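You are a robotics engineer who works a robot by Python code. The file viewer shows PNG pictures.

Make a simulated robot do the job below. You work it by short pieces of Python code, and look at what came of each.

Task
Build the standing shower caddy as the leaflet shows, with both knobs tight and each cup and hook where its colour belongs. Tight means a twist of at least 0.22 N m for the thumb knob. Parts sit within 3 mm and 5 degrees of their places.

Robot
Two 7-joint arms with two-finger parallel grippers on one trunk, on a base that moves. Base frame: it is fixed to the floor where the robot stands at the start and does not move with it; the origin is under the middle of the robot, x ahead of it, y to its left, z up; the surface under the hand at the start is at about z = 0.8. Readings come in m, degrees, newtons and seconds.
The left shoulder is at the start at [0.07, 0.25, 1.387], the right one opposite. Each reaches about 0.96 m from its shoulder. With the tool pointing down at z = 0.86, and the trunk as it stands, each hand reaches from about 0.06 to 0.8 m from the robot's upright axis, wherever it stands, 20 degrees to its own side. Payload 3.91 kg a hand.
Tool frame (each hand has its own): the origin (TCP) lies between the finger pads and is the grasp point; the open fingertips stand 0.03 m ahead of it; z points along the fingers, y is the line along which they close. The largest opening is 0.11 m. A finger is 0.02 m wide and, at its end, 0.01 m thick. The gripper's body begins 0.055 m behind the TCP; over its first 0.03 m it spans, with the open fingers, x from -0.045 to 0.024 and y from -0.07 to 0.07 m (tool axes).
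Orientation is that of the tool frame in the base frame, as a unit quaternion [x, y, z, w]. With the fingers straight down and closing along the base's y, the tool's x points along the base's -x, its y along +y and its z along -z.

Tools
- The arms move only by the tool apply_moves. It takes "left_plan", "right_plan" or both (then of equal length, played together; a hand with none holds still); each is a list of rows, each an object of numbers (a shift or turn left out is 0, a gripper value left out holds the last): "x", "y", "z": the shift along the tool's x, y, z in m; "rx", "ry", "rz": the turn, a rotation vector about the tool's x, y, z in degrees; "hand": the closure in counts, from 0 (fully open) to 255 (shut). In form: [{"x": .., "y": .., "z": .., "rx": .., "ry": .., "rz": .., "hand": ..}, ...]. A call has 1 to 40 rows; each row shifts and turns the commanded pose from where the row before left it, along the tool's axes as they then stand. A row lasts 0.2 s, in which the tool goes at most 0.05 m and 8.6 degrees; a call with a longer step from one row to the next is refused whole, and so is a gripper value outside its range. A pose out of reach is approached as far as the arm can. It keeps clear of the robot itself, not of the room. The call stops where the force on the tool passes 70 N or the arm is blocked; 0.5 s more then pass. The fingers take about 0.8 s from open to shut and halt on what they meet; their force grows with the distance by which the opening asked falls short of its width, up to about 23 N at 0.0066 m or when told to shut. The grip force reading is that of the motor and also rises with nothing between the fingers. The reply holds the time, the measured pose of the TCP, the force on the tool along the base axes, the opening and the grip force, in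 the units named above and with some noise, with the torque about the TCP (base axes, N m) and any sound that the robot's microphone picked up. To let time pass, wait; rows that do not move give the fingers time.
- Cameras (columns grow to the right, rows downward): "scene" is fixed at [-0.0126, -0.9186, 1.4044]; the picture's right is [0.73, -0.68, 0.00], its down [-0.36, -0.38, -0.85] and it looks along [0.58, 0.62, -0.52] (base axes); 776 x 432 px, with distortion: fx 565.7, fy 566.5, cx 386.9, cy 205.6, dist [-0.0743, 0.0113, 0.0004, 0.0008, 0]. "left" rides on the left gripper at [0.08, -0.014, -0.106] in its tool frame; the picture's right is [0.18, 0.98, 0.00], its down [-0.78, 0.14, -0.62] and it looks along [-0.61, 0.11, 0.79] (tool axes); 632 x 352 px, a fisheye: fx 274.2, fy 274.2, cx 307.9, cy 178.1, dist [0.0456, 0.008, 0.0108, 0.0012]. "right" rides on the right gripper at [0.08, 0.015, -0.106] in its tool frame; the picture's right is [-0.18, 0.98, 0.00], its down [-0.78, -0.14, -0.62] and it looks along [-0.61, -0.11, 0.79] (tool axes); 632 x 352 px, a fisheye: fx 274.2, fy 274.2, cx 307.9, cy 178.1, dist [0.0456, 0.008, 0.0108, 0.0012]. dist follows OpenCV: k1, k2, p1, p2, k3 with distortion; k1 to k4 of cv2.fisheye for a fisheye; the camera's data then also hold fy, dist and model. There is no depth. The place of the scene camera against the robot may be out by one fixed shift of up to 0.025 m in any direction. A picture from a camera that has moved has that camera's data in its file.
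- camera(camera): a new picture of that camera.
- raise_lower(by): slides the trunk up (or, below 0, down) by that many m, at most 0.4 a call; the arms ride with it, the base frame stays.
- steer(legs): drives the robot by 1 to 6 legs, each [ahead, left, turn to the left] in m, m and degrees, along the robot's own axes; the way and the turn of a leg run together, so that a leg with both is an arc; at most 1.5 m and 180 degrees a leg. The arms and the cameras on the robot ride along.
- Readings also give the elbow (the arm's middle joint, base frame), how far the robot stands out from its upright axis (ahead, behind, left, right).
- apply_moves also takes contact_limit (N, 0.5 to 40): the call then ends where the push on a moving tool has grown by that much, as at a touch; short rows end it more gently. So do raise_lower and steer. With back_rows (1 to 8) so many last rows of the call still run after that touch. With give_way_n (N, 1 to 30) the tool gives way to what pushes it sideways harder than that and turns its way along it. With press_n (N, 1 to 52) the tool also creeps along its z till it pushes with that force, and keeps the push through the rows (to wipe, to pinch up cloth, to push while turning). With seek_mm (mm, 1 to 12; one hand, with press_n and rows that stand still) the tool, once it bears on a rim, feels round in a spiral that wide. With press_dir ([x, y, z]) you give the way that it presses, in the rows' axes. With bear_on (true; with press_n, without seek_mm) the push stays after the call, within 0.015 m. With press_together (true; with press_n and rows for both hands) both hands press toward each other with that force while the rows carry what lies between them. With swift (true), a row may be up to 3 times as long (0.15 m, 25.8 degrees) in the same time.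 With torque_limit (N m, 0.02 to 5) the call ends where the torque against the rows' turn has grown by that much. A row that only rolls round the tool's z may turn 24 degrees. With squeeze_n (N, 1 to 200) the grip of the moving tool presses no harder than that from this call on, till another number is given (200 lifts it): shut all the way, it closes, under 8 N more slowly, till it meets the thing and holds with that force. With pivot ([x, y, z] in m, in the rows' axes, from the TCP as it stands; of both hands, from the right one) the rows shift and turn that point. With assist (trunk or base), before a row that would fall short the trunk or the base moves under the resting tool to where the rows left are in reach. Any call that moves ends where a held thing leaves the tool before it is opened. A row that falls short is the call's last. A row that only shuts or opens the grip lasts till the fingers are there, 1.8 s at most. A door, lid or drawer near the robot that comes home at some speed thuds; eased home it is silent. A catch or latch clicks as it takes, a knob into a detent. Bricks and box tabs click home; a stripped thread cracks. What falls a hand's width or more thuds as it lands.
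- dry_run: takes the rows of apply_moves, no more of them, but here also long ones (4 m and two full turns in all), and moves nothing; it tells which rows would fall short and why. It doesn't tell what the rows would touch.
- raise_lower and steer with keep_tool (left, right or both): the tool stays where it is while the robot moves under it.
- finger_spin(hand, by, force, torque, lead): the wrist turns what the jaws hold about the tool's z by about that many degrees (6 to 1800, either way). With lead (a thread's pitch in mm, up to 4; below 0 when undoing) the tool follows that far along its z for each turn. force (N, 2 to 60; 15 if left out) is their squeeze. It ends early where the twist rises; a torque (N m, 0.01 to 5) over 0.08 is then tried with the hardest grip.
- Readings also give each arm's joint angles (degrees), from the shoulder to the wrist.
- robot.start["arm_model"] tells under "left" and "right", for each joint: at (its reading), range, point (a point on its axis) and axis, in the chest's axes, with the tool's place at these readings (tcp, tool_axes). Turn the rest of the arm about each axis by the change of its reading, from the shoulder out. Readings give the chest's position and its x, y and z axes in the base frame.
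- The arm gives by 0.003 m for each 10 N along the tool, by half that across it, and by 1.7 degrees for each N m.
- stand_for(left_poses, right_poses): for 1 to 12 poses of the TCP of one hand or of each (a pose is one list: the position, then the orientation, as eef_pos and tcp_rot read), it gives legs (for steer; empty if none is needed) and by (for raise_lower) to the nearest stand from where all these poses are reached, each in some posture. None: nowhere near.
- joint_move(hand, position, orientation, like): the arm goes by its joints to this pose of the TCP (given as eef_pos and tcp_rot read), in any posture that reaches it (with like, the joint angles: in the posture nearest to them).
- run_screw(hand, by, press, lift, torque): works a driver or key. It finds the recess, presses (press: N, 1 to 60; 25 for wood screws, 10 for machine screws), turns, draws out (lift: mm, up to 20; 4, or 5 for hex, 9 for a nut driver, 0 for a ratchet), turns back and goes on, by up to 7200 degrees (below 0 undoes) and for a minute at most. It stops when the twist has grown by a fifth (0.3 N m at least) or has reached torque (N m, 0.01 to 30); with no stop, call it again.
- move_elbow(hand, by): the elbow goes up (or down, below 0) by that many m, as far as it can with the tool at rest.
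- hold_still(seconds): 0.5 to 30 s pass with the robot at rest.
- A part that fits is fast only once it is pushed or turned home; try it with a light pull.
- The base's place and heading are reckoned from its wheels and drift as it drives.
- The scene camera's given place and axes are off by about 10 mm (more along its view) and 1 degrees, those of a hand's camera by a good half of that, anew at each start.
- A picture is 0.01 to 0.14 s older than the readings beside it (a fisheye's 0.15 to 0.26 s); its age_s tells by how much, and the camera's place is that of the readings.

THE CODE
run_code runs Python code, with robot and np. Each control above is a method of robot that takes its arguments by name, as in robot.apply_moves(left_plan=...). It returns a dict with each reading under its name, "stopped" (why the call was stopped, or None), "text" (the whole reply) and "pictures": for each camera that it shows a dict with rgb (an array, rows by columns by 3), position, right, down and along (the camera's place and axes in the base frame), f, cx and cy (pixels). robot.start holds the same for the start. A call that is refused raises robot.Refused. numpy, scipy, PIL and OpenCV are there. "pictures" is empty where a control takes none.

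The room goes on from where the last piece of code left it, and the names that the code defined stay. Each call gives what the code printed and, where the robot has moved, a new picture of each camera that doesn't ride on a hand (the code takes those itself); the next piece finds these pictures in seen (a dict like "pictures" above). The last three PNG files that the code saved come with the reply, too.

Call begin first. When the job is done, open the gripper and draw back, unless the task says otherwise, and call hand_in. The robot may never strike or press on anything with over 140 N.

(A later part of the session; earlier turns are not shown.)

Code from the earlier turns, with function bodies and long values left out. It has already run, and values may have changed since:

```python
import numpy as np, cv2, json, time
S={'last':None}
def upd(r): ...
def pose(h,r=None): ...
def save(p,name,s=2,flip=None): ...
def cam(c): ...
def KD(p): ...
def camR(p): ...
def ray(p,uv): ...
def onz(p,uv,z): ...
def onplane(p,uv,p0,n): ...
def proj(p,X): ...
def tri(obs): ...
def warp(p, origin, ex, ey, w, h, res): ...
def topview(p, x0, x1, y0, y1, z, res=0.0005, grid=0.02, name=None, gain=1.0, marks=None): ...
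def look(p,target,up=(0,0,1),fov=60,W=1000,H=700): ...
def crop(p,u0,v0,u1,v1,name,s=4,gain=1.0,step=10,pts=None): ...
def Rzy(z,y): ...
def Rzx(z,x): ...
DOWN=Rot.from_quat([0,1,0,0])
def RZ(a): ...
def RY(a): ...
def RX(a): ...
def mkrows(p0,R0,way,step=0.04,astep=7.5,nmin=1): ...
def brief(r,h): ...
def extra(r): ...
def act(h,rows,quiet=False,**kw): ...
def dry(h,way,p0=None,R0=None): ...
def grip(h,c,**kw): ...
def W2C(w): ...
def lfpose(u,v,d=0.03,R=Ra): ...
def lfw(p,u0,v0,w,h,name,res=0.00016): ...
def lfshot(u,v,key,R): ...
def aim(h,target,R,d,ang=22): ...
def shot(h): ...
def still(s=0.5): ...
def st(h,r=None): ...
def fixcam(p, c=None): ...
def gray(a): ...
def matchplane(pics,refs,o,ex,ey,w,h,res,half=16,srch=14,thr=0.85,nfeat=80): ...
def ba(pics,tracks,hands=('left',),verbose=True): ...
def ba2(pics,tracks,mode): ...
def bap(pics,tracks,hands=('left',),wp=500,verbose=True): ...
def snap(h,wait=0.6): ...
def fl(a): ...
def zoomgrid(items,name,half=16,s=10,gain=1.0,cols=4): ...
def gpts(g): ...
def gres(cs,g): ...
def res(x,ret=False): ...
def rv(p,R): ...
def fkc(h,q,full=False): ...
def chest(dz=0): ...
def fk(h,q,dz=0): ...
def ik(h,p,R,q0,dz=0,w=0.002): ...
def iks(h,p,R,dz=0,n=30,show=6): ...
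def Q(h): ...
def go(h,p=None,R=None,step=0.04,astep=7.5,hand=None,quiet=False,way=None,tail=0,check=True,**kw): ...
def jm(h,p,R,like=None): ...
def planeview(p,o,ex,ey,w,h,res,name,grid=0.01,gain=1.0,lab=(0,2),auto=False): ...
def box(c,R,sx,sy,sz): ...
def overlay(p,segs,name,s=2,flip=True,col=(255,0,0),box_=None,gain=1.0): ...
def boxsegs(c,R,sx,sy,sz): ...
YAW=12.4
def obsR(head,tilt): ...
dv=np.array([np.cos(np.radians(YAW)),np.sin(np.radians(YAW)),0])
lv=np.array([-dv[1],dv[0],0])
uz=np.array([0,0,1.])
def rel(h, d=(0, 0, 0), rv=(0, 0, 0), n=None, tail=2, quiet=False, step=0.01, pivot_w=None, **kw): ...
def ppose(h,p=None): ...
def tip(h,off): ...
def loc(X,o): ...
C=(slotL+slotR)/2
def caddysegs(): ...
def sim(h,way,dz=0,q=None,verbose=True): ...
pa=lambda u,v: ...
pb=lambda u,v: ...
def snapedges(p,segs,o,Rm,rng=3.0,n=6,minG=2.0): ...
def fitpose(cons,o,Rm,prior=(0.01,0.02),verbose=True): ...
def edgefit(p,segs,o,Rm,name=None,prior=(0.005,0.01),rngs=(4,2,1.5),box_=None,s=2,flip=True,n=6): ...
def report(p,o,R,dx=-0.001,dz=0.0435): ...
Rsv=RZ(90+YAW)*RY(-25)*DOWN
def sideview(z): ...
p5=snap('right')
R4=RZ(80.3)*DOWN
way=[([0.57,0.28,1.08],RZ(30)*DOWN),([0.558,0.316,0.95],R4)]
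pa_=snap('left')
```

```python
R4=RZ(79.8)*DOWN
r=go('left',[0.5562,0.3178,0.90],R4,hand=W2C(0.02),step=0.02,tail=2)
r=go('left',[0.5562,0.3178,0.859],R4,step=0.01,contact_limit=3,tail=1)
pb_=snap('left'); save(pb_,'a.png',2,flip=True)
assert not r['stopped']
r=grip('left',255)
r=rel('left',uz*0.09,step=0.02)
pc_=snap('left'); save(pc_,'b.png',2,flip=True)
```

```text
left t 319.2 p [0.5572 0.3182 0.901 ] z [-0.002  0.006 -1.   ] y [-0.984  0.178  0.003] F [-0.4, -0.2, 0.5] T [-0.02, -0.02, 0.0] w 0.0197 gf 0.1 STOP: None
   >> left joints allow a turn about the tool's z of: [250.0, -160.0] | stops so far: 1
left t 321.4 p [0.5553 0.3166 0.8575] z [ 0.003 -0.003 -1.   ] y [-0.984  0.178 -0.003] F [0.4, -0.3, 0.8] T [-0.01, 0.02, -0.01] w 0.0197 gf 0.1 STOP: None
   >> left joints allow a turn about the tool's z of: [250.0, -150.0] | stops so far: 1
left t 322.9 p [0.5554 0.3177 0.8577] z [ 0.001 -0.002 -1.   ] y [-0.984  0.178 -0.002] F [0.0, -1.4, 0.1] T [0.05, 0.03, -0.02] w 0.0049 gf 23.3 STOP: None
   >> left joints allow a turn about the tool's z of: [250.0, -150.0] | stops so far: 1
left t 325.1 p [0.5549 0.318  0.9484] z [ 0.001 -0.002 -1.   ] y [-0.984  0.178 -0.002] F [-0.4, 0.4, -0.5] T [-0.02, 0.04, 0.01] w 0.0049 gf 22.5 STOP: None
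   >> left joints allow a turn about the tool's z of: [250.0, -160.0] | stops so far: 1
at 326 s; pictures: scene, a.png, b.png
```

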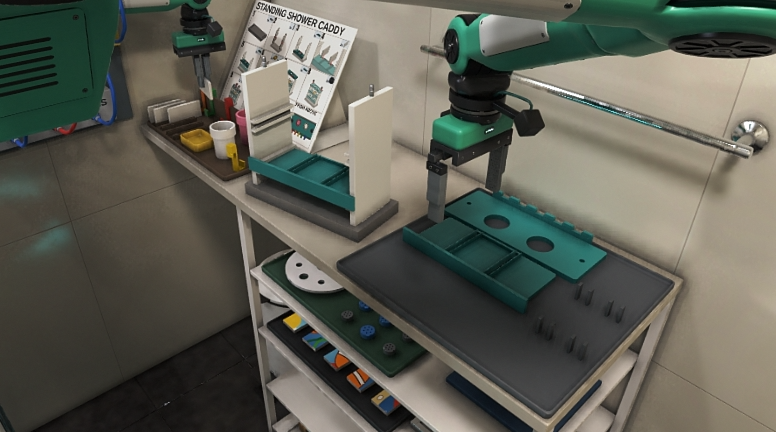

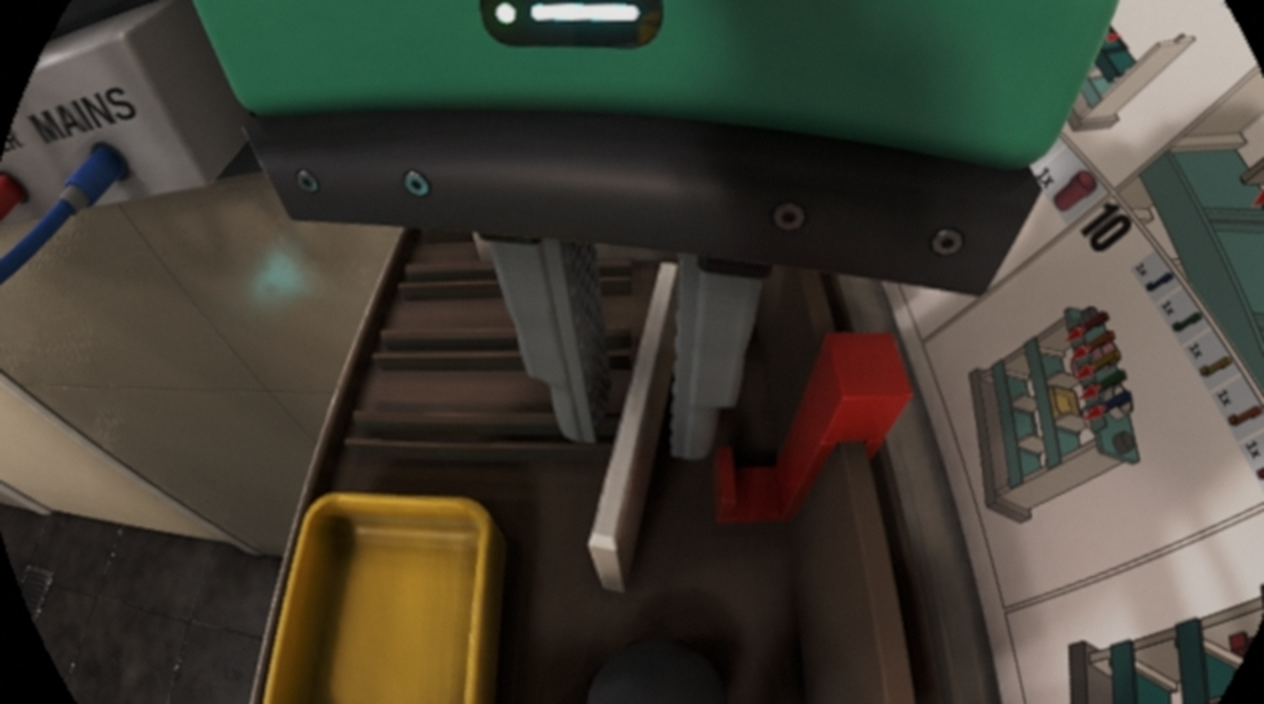

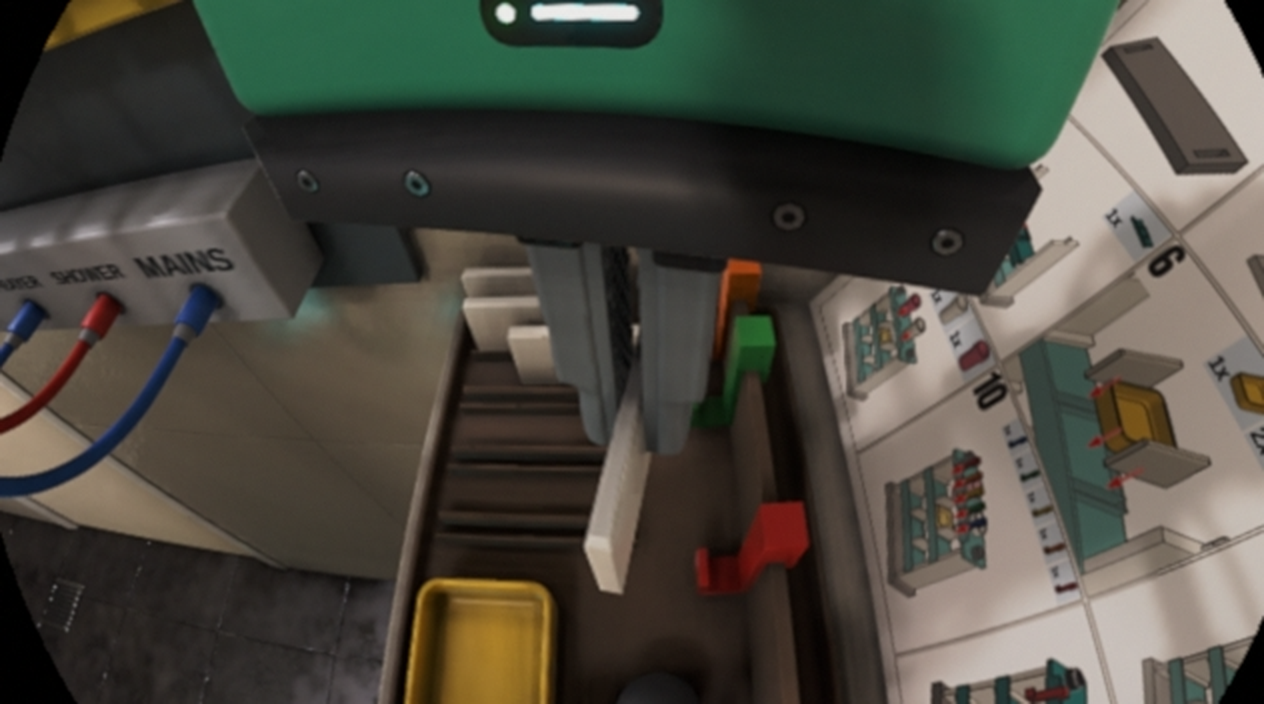

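```python
def toolview(p,h,z,name,x0=-0.06,x1=0.06,y0=-0.03,y1=0.03,res=0.0001):
    # image: right = -x_tool ... u axis along +x_tool, v along +y_tool
    tp,tR=ppose(h,p)
    return planeview(p,tp+tR.apply([x0,y0,z]),tR.apply([1,0,0]),tR.apply([0,1,0]),x1-x0,y1-y0,res,name,lab=None,auto=True)
toolview(pc_,'left',0.0115,'a.png'); toolview(pc_,'left',0.0537,'b.png')
Rd=RZ(YAW)*DOWN
chR=C-lv*0.042-dv*0.002; chL=C+lv*0.042-dv*0.002
way=[([0.57,0.27,1.08],RZ(50)*DOWN),([0.57,0.12,1.15],Rd),(chR+uz*0.325,Rd)]
sim('left',way); dry('left',way)
```

```text
q [ 35.  60. -27.  85.  64. -98.  59.] err 0.0 elbow [0.204 0.309 1.224]
  q [  45.   53.  -34.  100.   67. -110.   43.] err 0.0 elbow [0.258 0.281 1.222]
  q [  57.   24.  -54.  102.   63. -114.   75.] err 0.0 elbow [0.389 0.118 1.197]
  max elbow y 0.309
every row is in reach
at 326 s; pictures: scene, a.png, b.png
```

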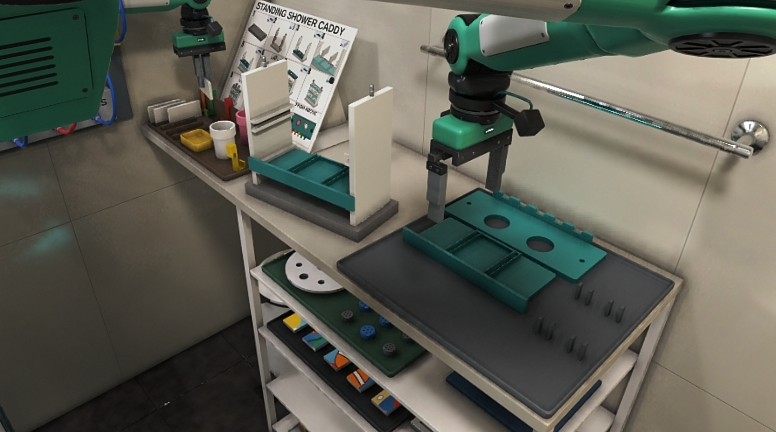

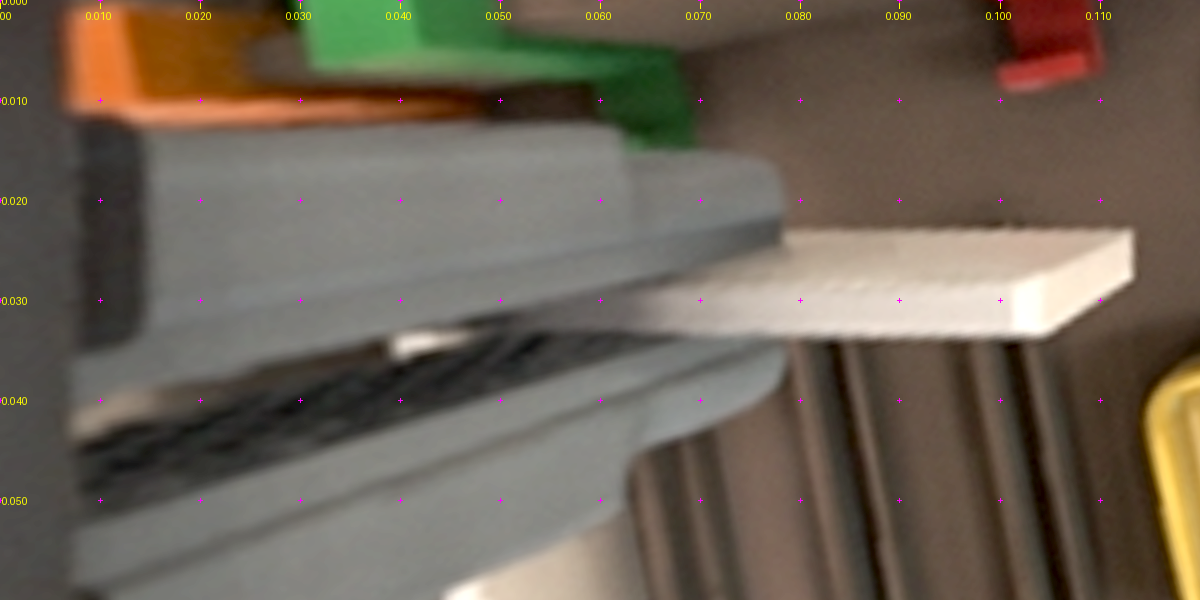

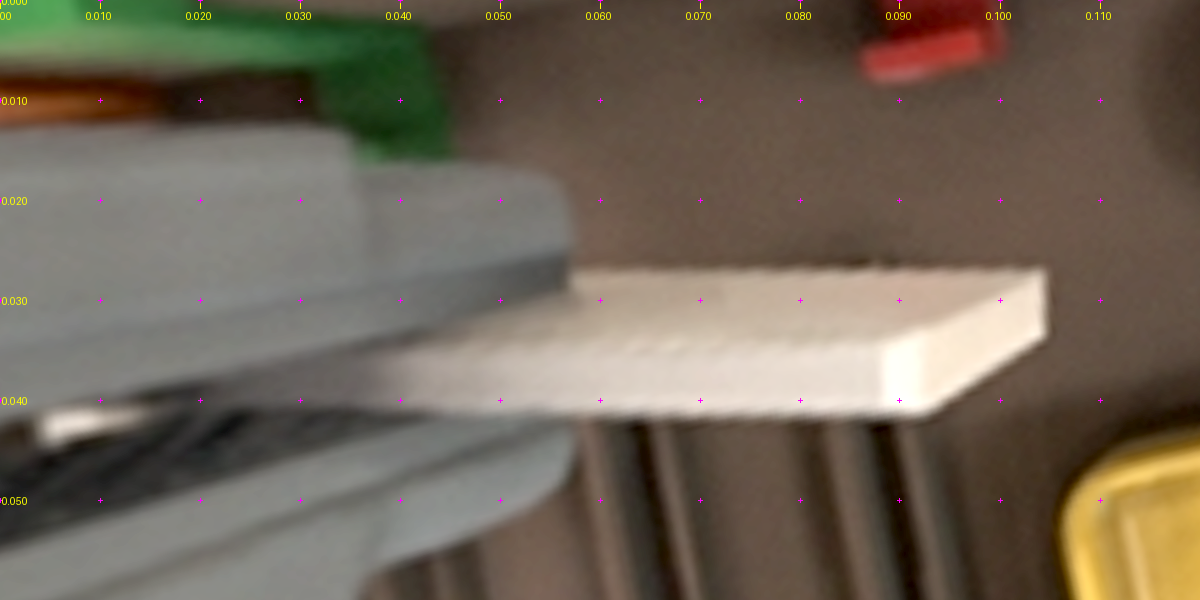

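```python
r=go('left',way=way,step=0.035); st('left')
r=upd(robot.move_elbow(hand='left',by=0.18)); st('left'); extra(r)
q=sim('left',[(chR+uz*0.10,Rd)])
_,_,pts,_=fk('left',q); print('elbow',loc(pts[3],C),'wrist',loc(pts[5],C))
r=go('left',chR+uz*0.19,Rd,step=0.025); st('left')
pd_=snap('left'); save(pd_,'a.png',2,flip=True)
```

```text
left t 330.7 p [ 0.5631 -0.1783  1.149 ] z [ 0.002  0.004 -1.   ] y [-0.217  0.976  0.004] F [0.2, -0.3, -0.6] T [0.01, -0.03, -0.03] w 0.0049 gf 22.8 STOP: None
   >> left joints allow a turn about the tool's z of: [250.0, -90.0] | stops so far: 1
  elbow [0.4055, 0.1537, 1.2724] out [0.614, 0.29, 0.513, 0.615] q [69.7, 30.6, -71.1, 103.2, 74.1, -101.6, 80.8]
  elbow [0.4224, 0.1478, 1.4508] out [0.612, 0.29, 0.51, 0.615] q [101.3, 29.8, -111.5, 103.2, 95.7, -72.5, 83.4]
   >> stops so far: 1
  q [  81.   23. -120.   88.   81.  -57.   83.] err 0.0 elbow [0.44  0.105 1.321]
  max elbow y 0.144
elbow [-60.4596 260.0365 496.5781] wrist [ -2.0495 -41.9709 290.0072]
left t 334.2 p [ 0.5617 -0.1793  1.0128] z [-0.004 -0.    -1.   ] y [-0.217  0.976  0.   ] F [-0.1, -0.5, 0.8] T [0.03, 0.02, -0.02] w 0.0049 gf 22.7 STOP: None
   >> left joints allow a turn about the tool's z of: [250.0, -90.0] | stops so far: 1
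  elbow [0.4393, 0.1287, 1.3699] out [0.613, 0.29, 0.494, 0.616] q [89.5, 26.6, -116.9, 97.3, 85.8, -63.0, 84.4]
at 335 s; pictures: scene, a.png
```

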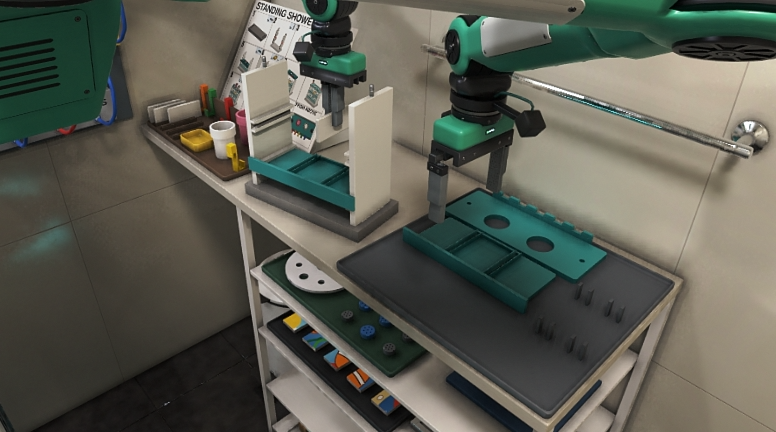

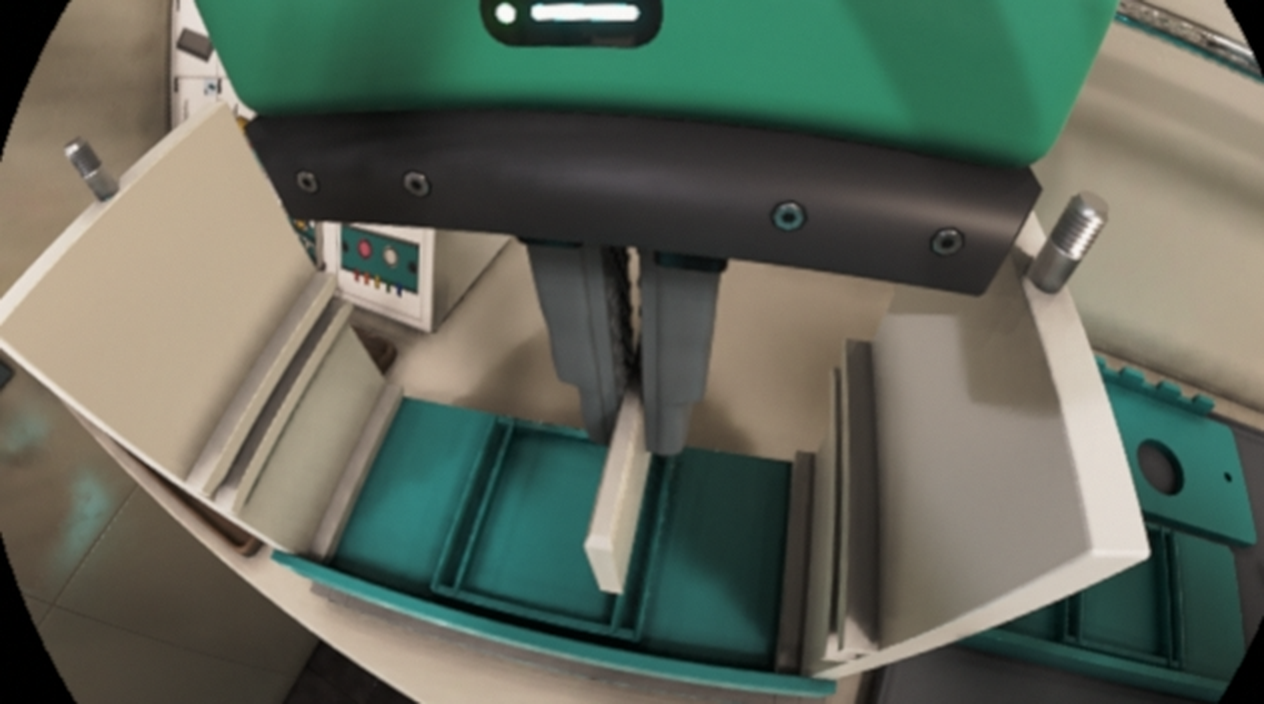

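```python
ZR=0.0515  # rib top above base top, lower shelf
r=go('left',chR+uz*(ZR+0.008+0.0537),Rd,step=0.01,contact_limit=4,tail=1); st('left')
def divcheck(ch,zr,dz=0.0537,names=('a.png','b.png'),h='left'):
    p=snap(h); tp,tR=ppose(h,p)
    print('divider bottom centre rel channel',loc(tp+tR.apply([0,0,dz]),ch+uz*zr),'yaw',np.degrees(np.arctan2(*(-tR.apply([1,0,0]))[[1,0]])).round(2))
    planeview(p,ch+uz*zr+dv*0.06+lv*0.06,-lv,-dv,0.12,0.13,0.00011,names[0],lab=None,auto=True)
    return p
pd_=divcheck(chR,ZR)
```

```text
left t 338.3 p [ 0.5623 -0.1768  0.9388] z [ 0.008  0.001 -1.   ] y [-0.217  0.976 -0.001] F [0.2, -0.8, -1.1] T [-0.01, 0.0, -0.01] w 0.0049 gf 23.6 STOP: None
   >> left joints allow a turn about the tool's z of: [250.0, -90.0] | stops so far: 1
  elbow [0.4384, 0.1111, 1.3327] out [0.61, 0.29, 0.48, 0.615] q [82.9, 24.0, -120.2, 91.5, 80.6, -57.1, 84.9]
divider bottom centre rel channel [-0.6361  1.672   9.4477] yaw 12.42
at 339 s; pictures: scene, a.png
```

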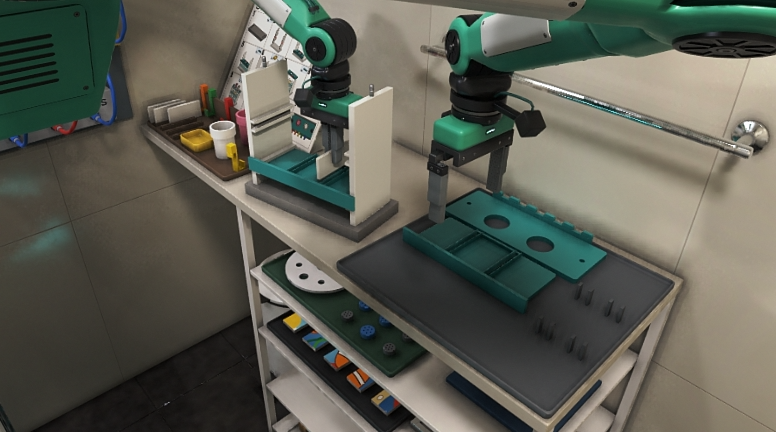

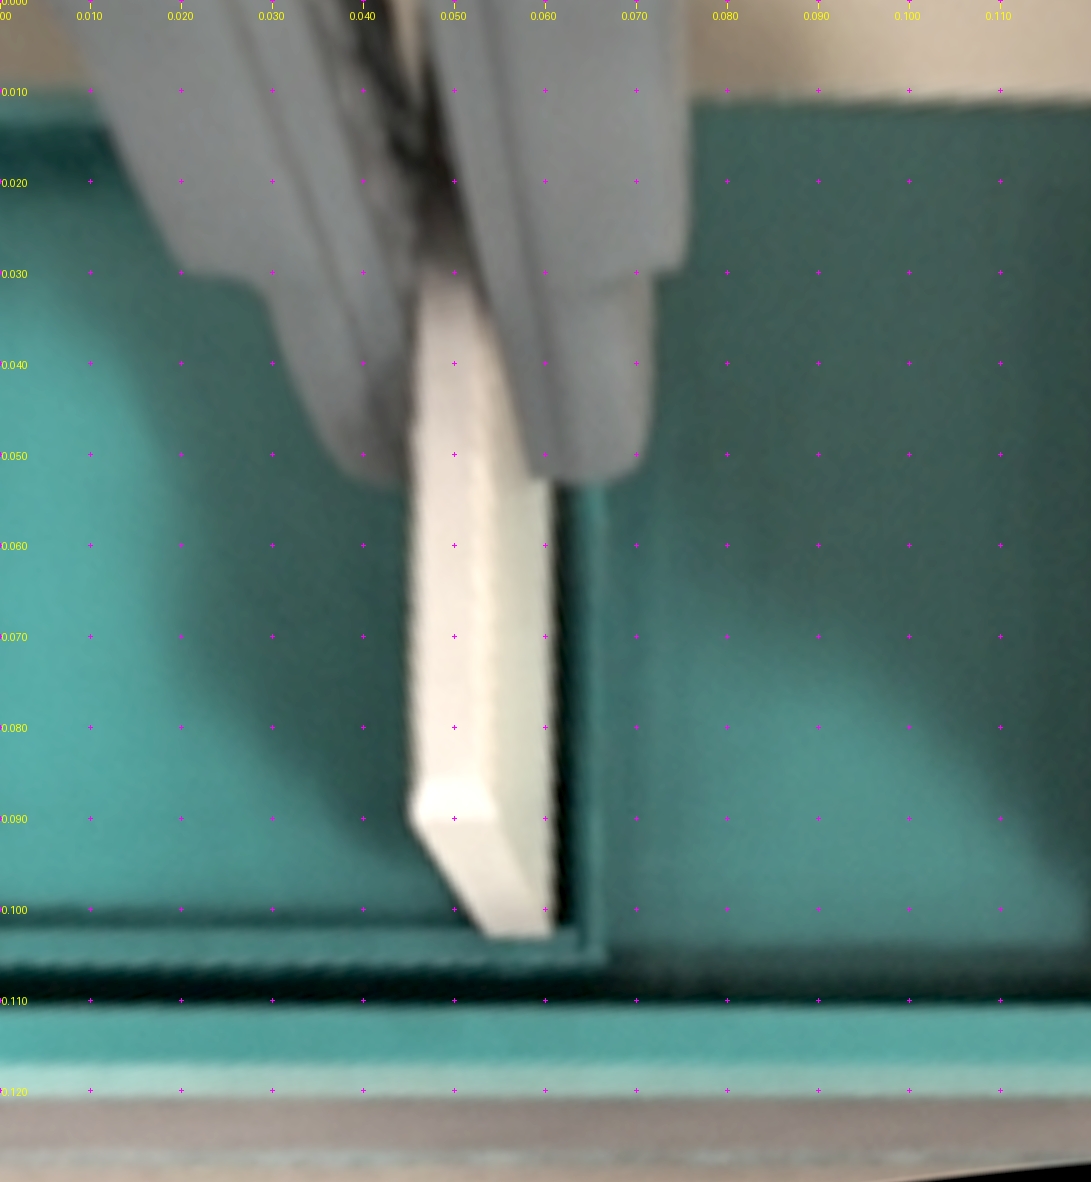

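```python
r=rel('left',dv*0.0033-lv*0.0015-uz*0.006,rv=lv*0.3,n=3)
pd_=divcheck(chR,ZR)
```

```text
left t 340.1 p [ 0.5637 -0.1772  0.9335] z [ 0.008  0.001 -1.   ] y [-0.217  0.976 -0.001] F [-0.1, -0.9, 0.1] T [0.0, -0.01, 0.0] w 0.0049 gf 23.0 STOP: None
   >> left joints allow a turn about the tool's z of: [250.0, -90.0] | stops so far: 1
divider bottom centre rel channel [ 3.2053 -1.6369  2.16  ] yaw 12.52
at 341 s; pictures: scene, a.png
```

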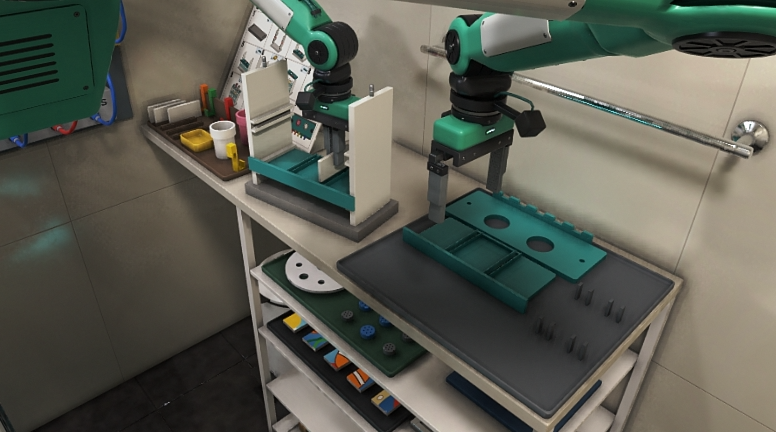

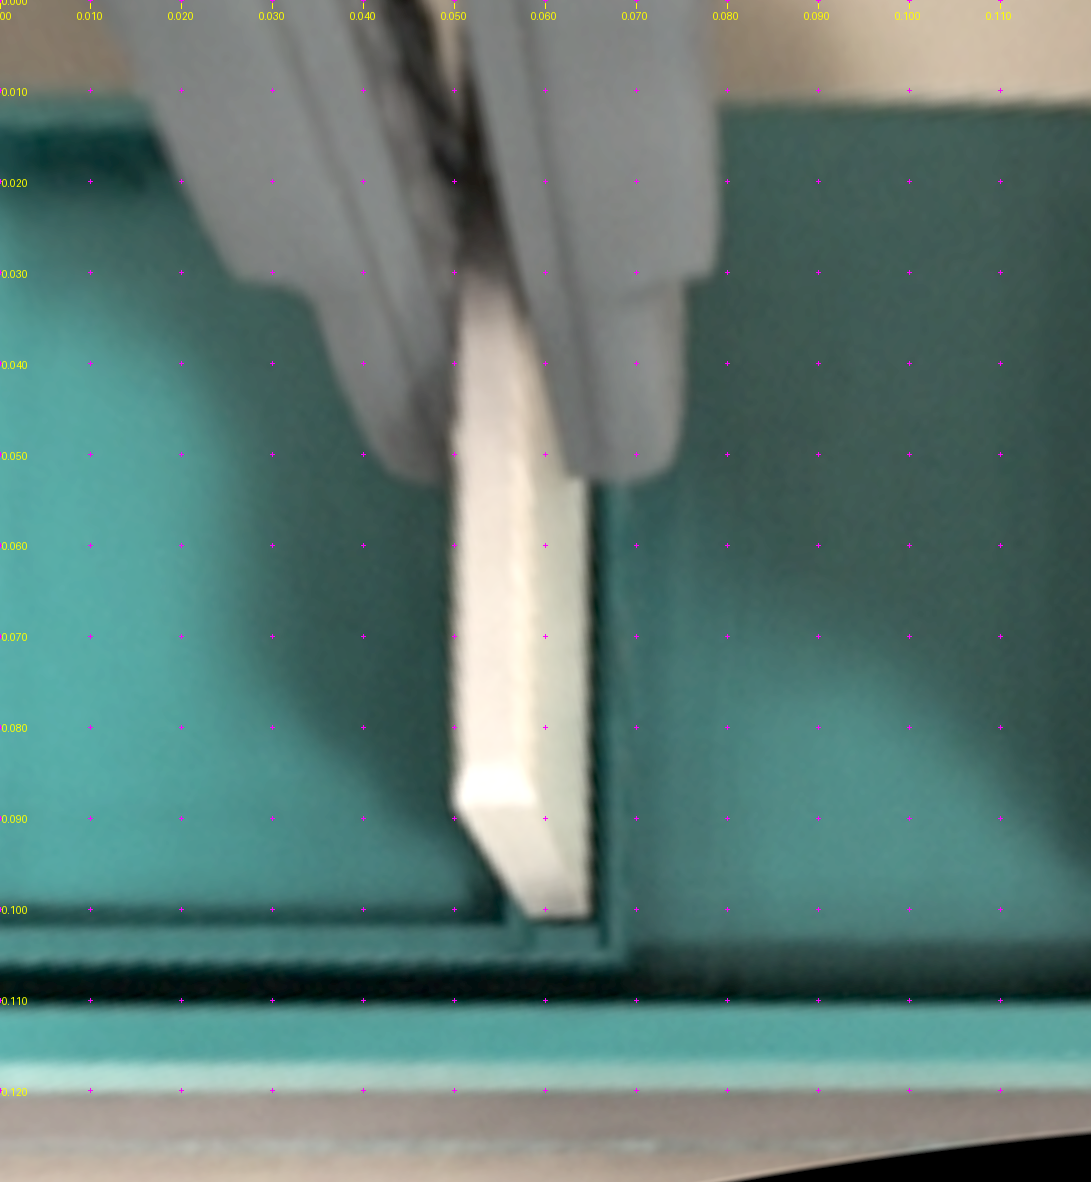

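```python
r=rel('left',-uz*0.017,step=0.0015,tail=0,contact_limit=4)
pd_=divcheck(chR,ZR); brief(S['last'],'left')
```

```text
left t 343.8 p [ 0.565  -0.1768  0.9187] z [-0.006 -0.003 -1.   ] y [-0.215  0.977 -0.001] F [0.1, -0.3, 0.1] T [0.0, -0.02, 0.01] w 0.0049 gf 23.2 STOP: stopped in row 12 (left hand): the force on the tool changed by as much as was asked; the commanded pose now lies on the row's line, as far along as the tool got
   >> left joints allow a turn about the tool's z of: [250.0, -90.0] | stops so far: 1 | stopped in row 12 (left hand): the force on the tool changed by as much as was asked; the commanded pose now lies on the row's line, as far along as the tool got
divider bottom centre rel channel [  3.1694  -1.0065 -10.5656] yaw 12.43
left t 344.4 p [ 0.5649 -0.1767  0.9187] z [-0.006 -0.001 -1.   ] y [-0.215  0.977  0.001] F [0.4, 1.2, 0.4] T [-0.02, -0.01, 0.0] w 0.0049 gf 23.0 STOP: None
at 344 s; pictures: scene, a.png
```

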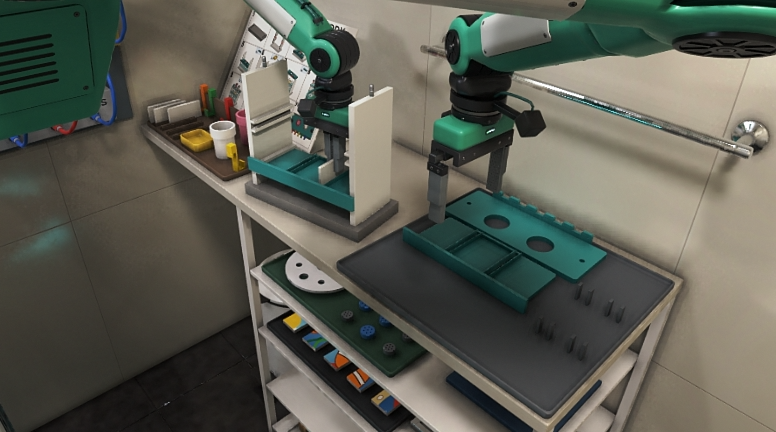

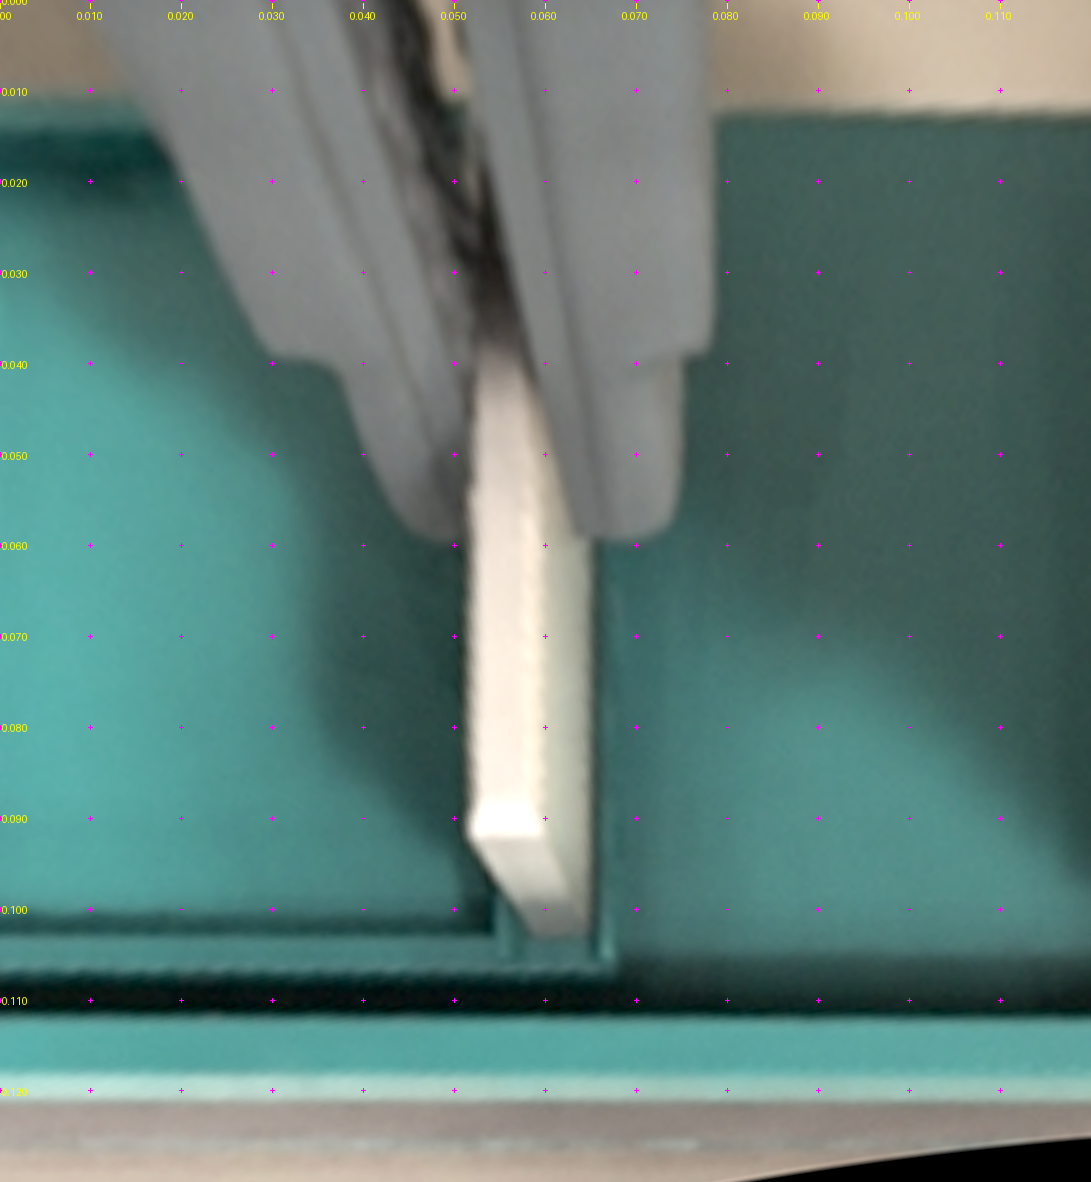

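```python
r=rel('left',-uz*0.004,n=4)
r=rel('left',uz*0.003,n=2)
r=grip('left',W2C(0.018))
r=rel('left',uz*0.05,step=0.015)
pe_=snap('left'); save(pe_,'a.png',2,flip=True)
r=go('left',chR+uz*0.325,Rd,step=0.03)
```

```text
left t 345.7 p [ 0.5649 -0.177   0.9183] z [-0.     0.004 -1.   ] y [-0.217  0.976  0.004] F [-0.8, 0.7, 12.0] T [0.04, -0.12, 0.01] w 0.0049 gf 22.8 STOP: None
   >> left joints allow a turn about the tool's z of: [250.0, -90.0] | stops so far: 1
left t 346.6 p [ 0.5652 -0.1771  0.9184] z [-0.002  0.004 -1.   ] y [-0.217  0.976  0.004] F [-1.4, 0.0, 4.1] T [0.1, -0.16, 0.04] w 0.0049 gf 22.7 STOP: None
   >> left joints allow a turn about the tool's z of: [250.0, -90.0] | stops so far: 1
left t 348.0 p [ 0.5657 -0.177   0.9185] z [-0.004  0.004 -1.   ] y [-0.217  0.976  0.004] F [1.0, -0.4, 0.0] T [0.0, 0.02, 0.03] w 0.018 gf 0.1 STOP: None
   >> left joints allow a turn about the tool's z of: [250.0, -90.0] | stops so far: 1
left t 349.5 p [ 0.5651 -0.1763  0.9668] z [-0.004  0.004 -1.   ] y [-0.217  0.976  0.004] F [0.4, -0.2, 0.2] T [0.0, -0.03, -0.03] w 0.018 gf 0.0 STOP: None
   >> left joints allow a turn about the tool's z of: [250.0, -90.0] | stops so far: 1
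left t 352.1 p [ 0.5597 -0.1773  1.1486] z [ 0.002 -0.004 -1.   ] y [-0.209  0.978 -0.004] F [-0.9, -0.2, -0.9] T [-0.01, -0.01, 0.05] w 0.018 gf 0.0 STOP: None
   >> left joints allow a turn about the tool's z of: [250.0, -90.0] | stops so far: 1
at 352 s; pictures: scene, a.png
```

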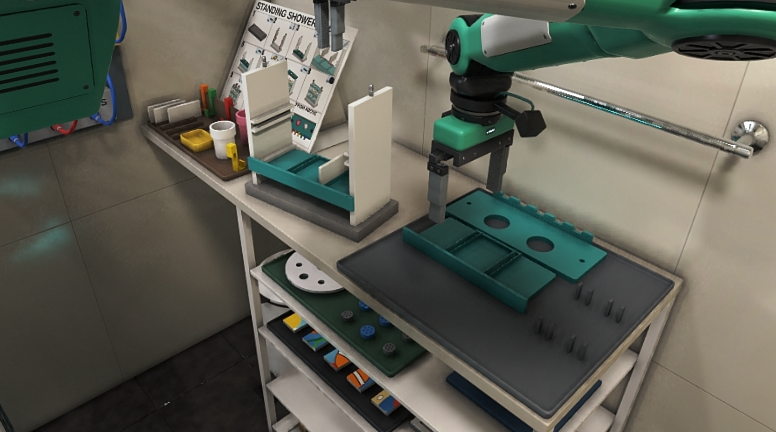

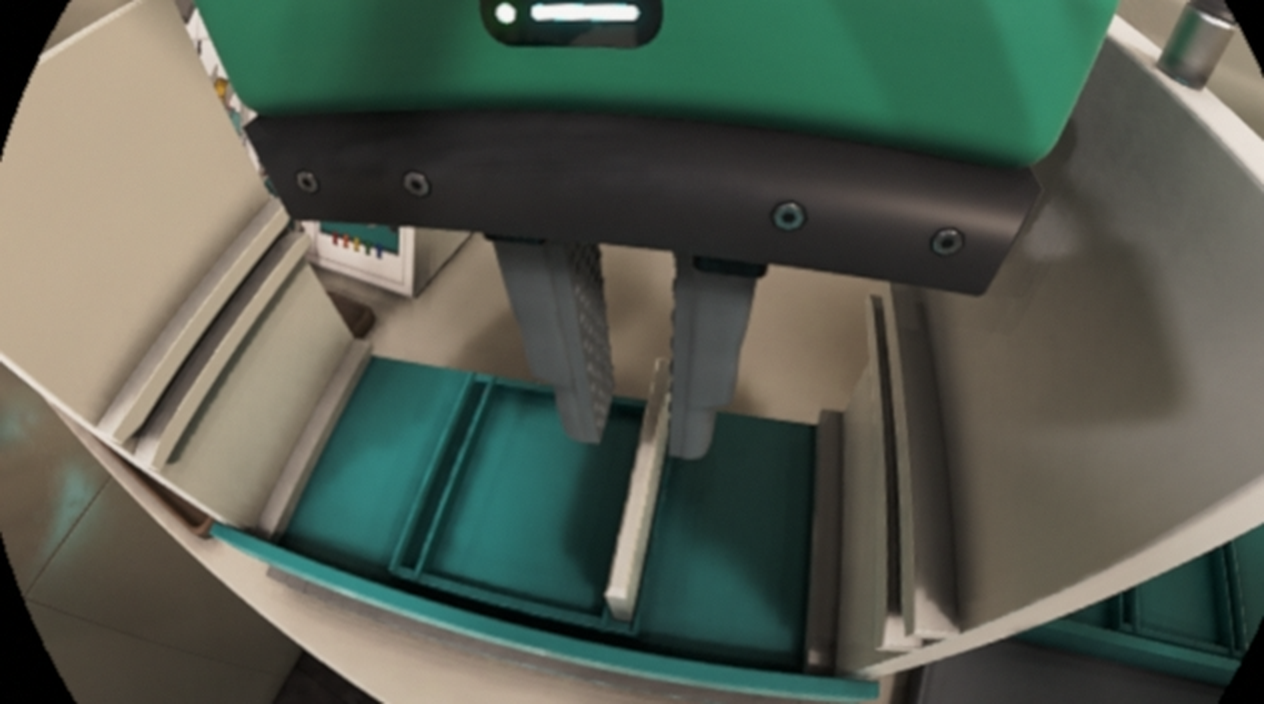

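```python
r=upd(robot.move_elbow(hand='left',by=-0.22)); st('left'); extra(r)
Rw=RX(25)*RZ(90)*DOWN
way=[([0.57,0.12,1.15],Rd),([0.56,0.27,1.06],RZ(50)*DOWN),([0.525,0.365,0.94],Rw)]
q=sim('left',way); sim('left',[([0.497,0.435,0.858],Rw)],q=q)
r=go('left',way=way,step=0.035,hand=0); st('left')
pa_=snap('left'); save(pa_,'a.png',2,flip=True)
planeview(pa_,[0.62,0.48,0.846],[0,-1,0],[-1,0,0],0.16,0.19,0.00016,'b.png',lab=(1,0),auto=True)
```

```text
elbow [0.3951, 0.1418, 1.2269] out [0.61, 0.29, 0.504, 0.616] q [62.4, 28.4, -61.5, 104.2, 68.7, -108.3, 78.3]
   >> stops so far: 1
  q [  57.   61.  -53.  100.   76. -100.   46.] err 0.0 elbow [0.254 0.305 1.283]
  q [ 46.  68. -52.  85.  76. -85.  63.] err 0.0 elbow [0.196 0.331 1.285]
  q [ 36.  66. -57.  79.  48. -75. 108.] err 0.0 elbow [0.184 0.324 1.251]
  max elbow y 0.334
  q [ 31.  63. -58.  62.  49. -61. 101.] err 0.0 elbow [0.183 0.312 1.223]
  max elbow y 0.322
left t 359.3 p [0.5251 0.3642 0.9425] z [-0.004  0.426 -0.905] y [-1.    -0.001  0.004] F [-0.5, 0.5, -0.2] T [0.01, -0.01, -0.01] w 0.1102 gf 0.0 STOP: None
   >> left joints allow a turn about the tool's z of: [290.0, -60.0] | stops so far: 1
  elbow [0.183, 0.333, 1.2691] out [0.593, 0.29, 0.687, 0.613] q [40.5, 68.1, -64.3, 80.5, 50.2, -73.7, 110.4]
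at 360 s; pictures: scene, a.png, b.png
```

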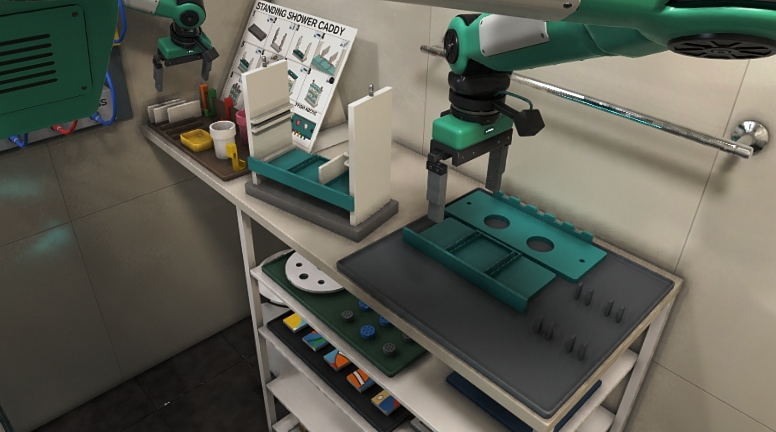

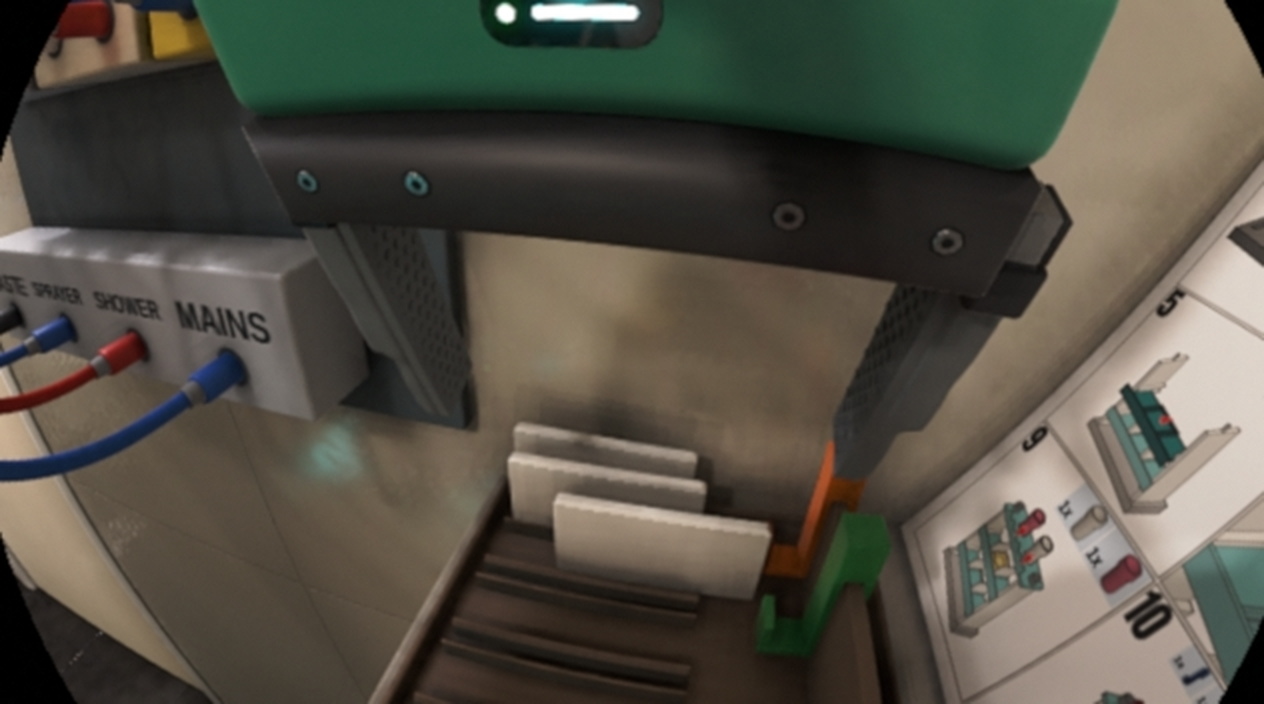

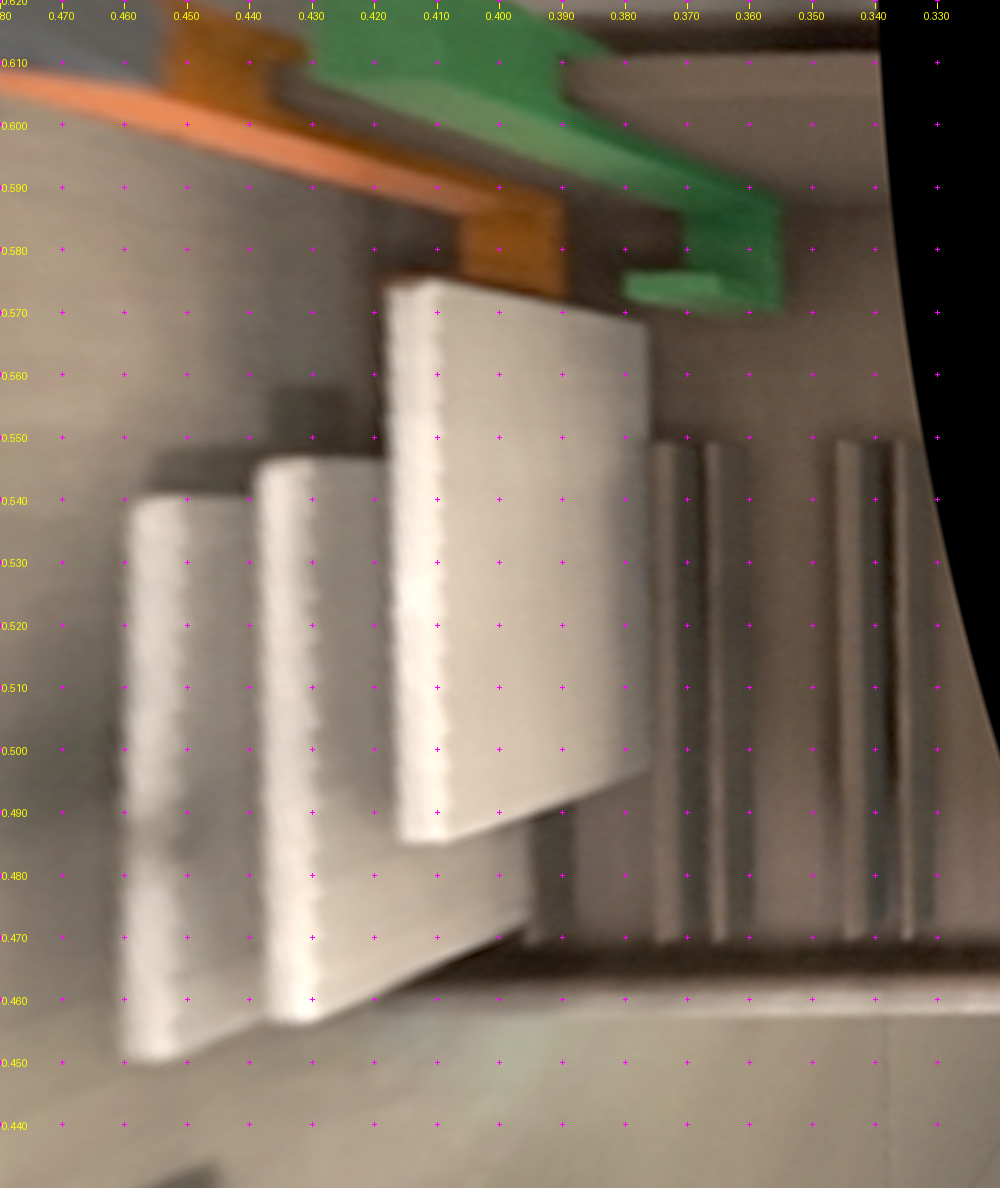

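```python
r=upd(robot.move_elbow(hand='left',by=-0.12)); st('left'); extra(r)
R3=RX(5)*RZ(1)*DOWN
def tipto(X,R): return np.array(X)-R.apply([0,0,0.03])
r=go('left',way=[([0.525,0.33,0.97],Rw),([0.53,0.34,0.97],R3)],hand=W2C(0.03)); st('left')
r=go('left',tipto([0.5305,0.406,0.885],R3),R3,hand=W2C(0.013),step=0.01,contact_limit=4); st('left')
pa_=snap('left'); save(pa_,'a.png',2,flip=True)
planeview(pa_,[0.60,0.48,0.848],[0,-1,0],[-1,0,0],0.11,0.15,0.00014,'b.png',lab=(1,0),auto=True)
print(tip('left',[0,0,0.03]),S['last']['left_width'])
```

```text
elbow [0.1515, 0.2808, 1.1534] out [0.593, 0.29, 0.671, 0.614] q [14.7, 52.8, -16.3, 80.6, 29.3, -87.4, 93.8]
   >> stops so far: 1
left t 365.1 p [0.5286 0.3413 0.97  ] z [-0.001  0.092 -0.996] y [-0.02   0.996  0.092] F [0.4, -0.4, 0.1] T [0.01, 0.02, -0.02] w 0.03 gf 0.0 STOP: None
   >> left joints allow a turn about the tool's z of: [180.0, -240.0] | the left forearm leant on something, up to 19 N | stops so far: 1
   >> left joints allow a turn about the tool's z of: [180.0, -240.0] | the left forearm leant on something, up to 19 N | stops so far: 1
  elbow [0.1569, 0.3165, 1.2093] out [0.593, 0.29, 0.677, 0.614] q [20.9, 62.0, -25.1, 79.0, 59.4, -83.8, 3.4]
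left t 368.8 p [0.5307 0.4039 0.916 ] z [ 0.001  0.082 -0.997] y [-0.02   0.996  0.082] F [-1.1, 0.0, 0.0] T [-0.04, -0.02, -0.01] w 0.0133 gf 0.0 STOP: None
   >> left joints allow a turn about the tool's z of: [160.0, -240.0] | stops so far: 1
  elbow [0.1765, 0.3009, 1.1921] out [0.593, 0.29, 0.739, 0.613] q [23.6, 58.0, -26.0, 62.4, 58.6, -76.9, -8.7]
[0.5305 0.4048 0.8847] 0.0133
at 369 s; pictures: scene, a.png, b.png
```

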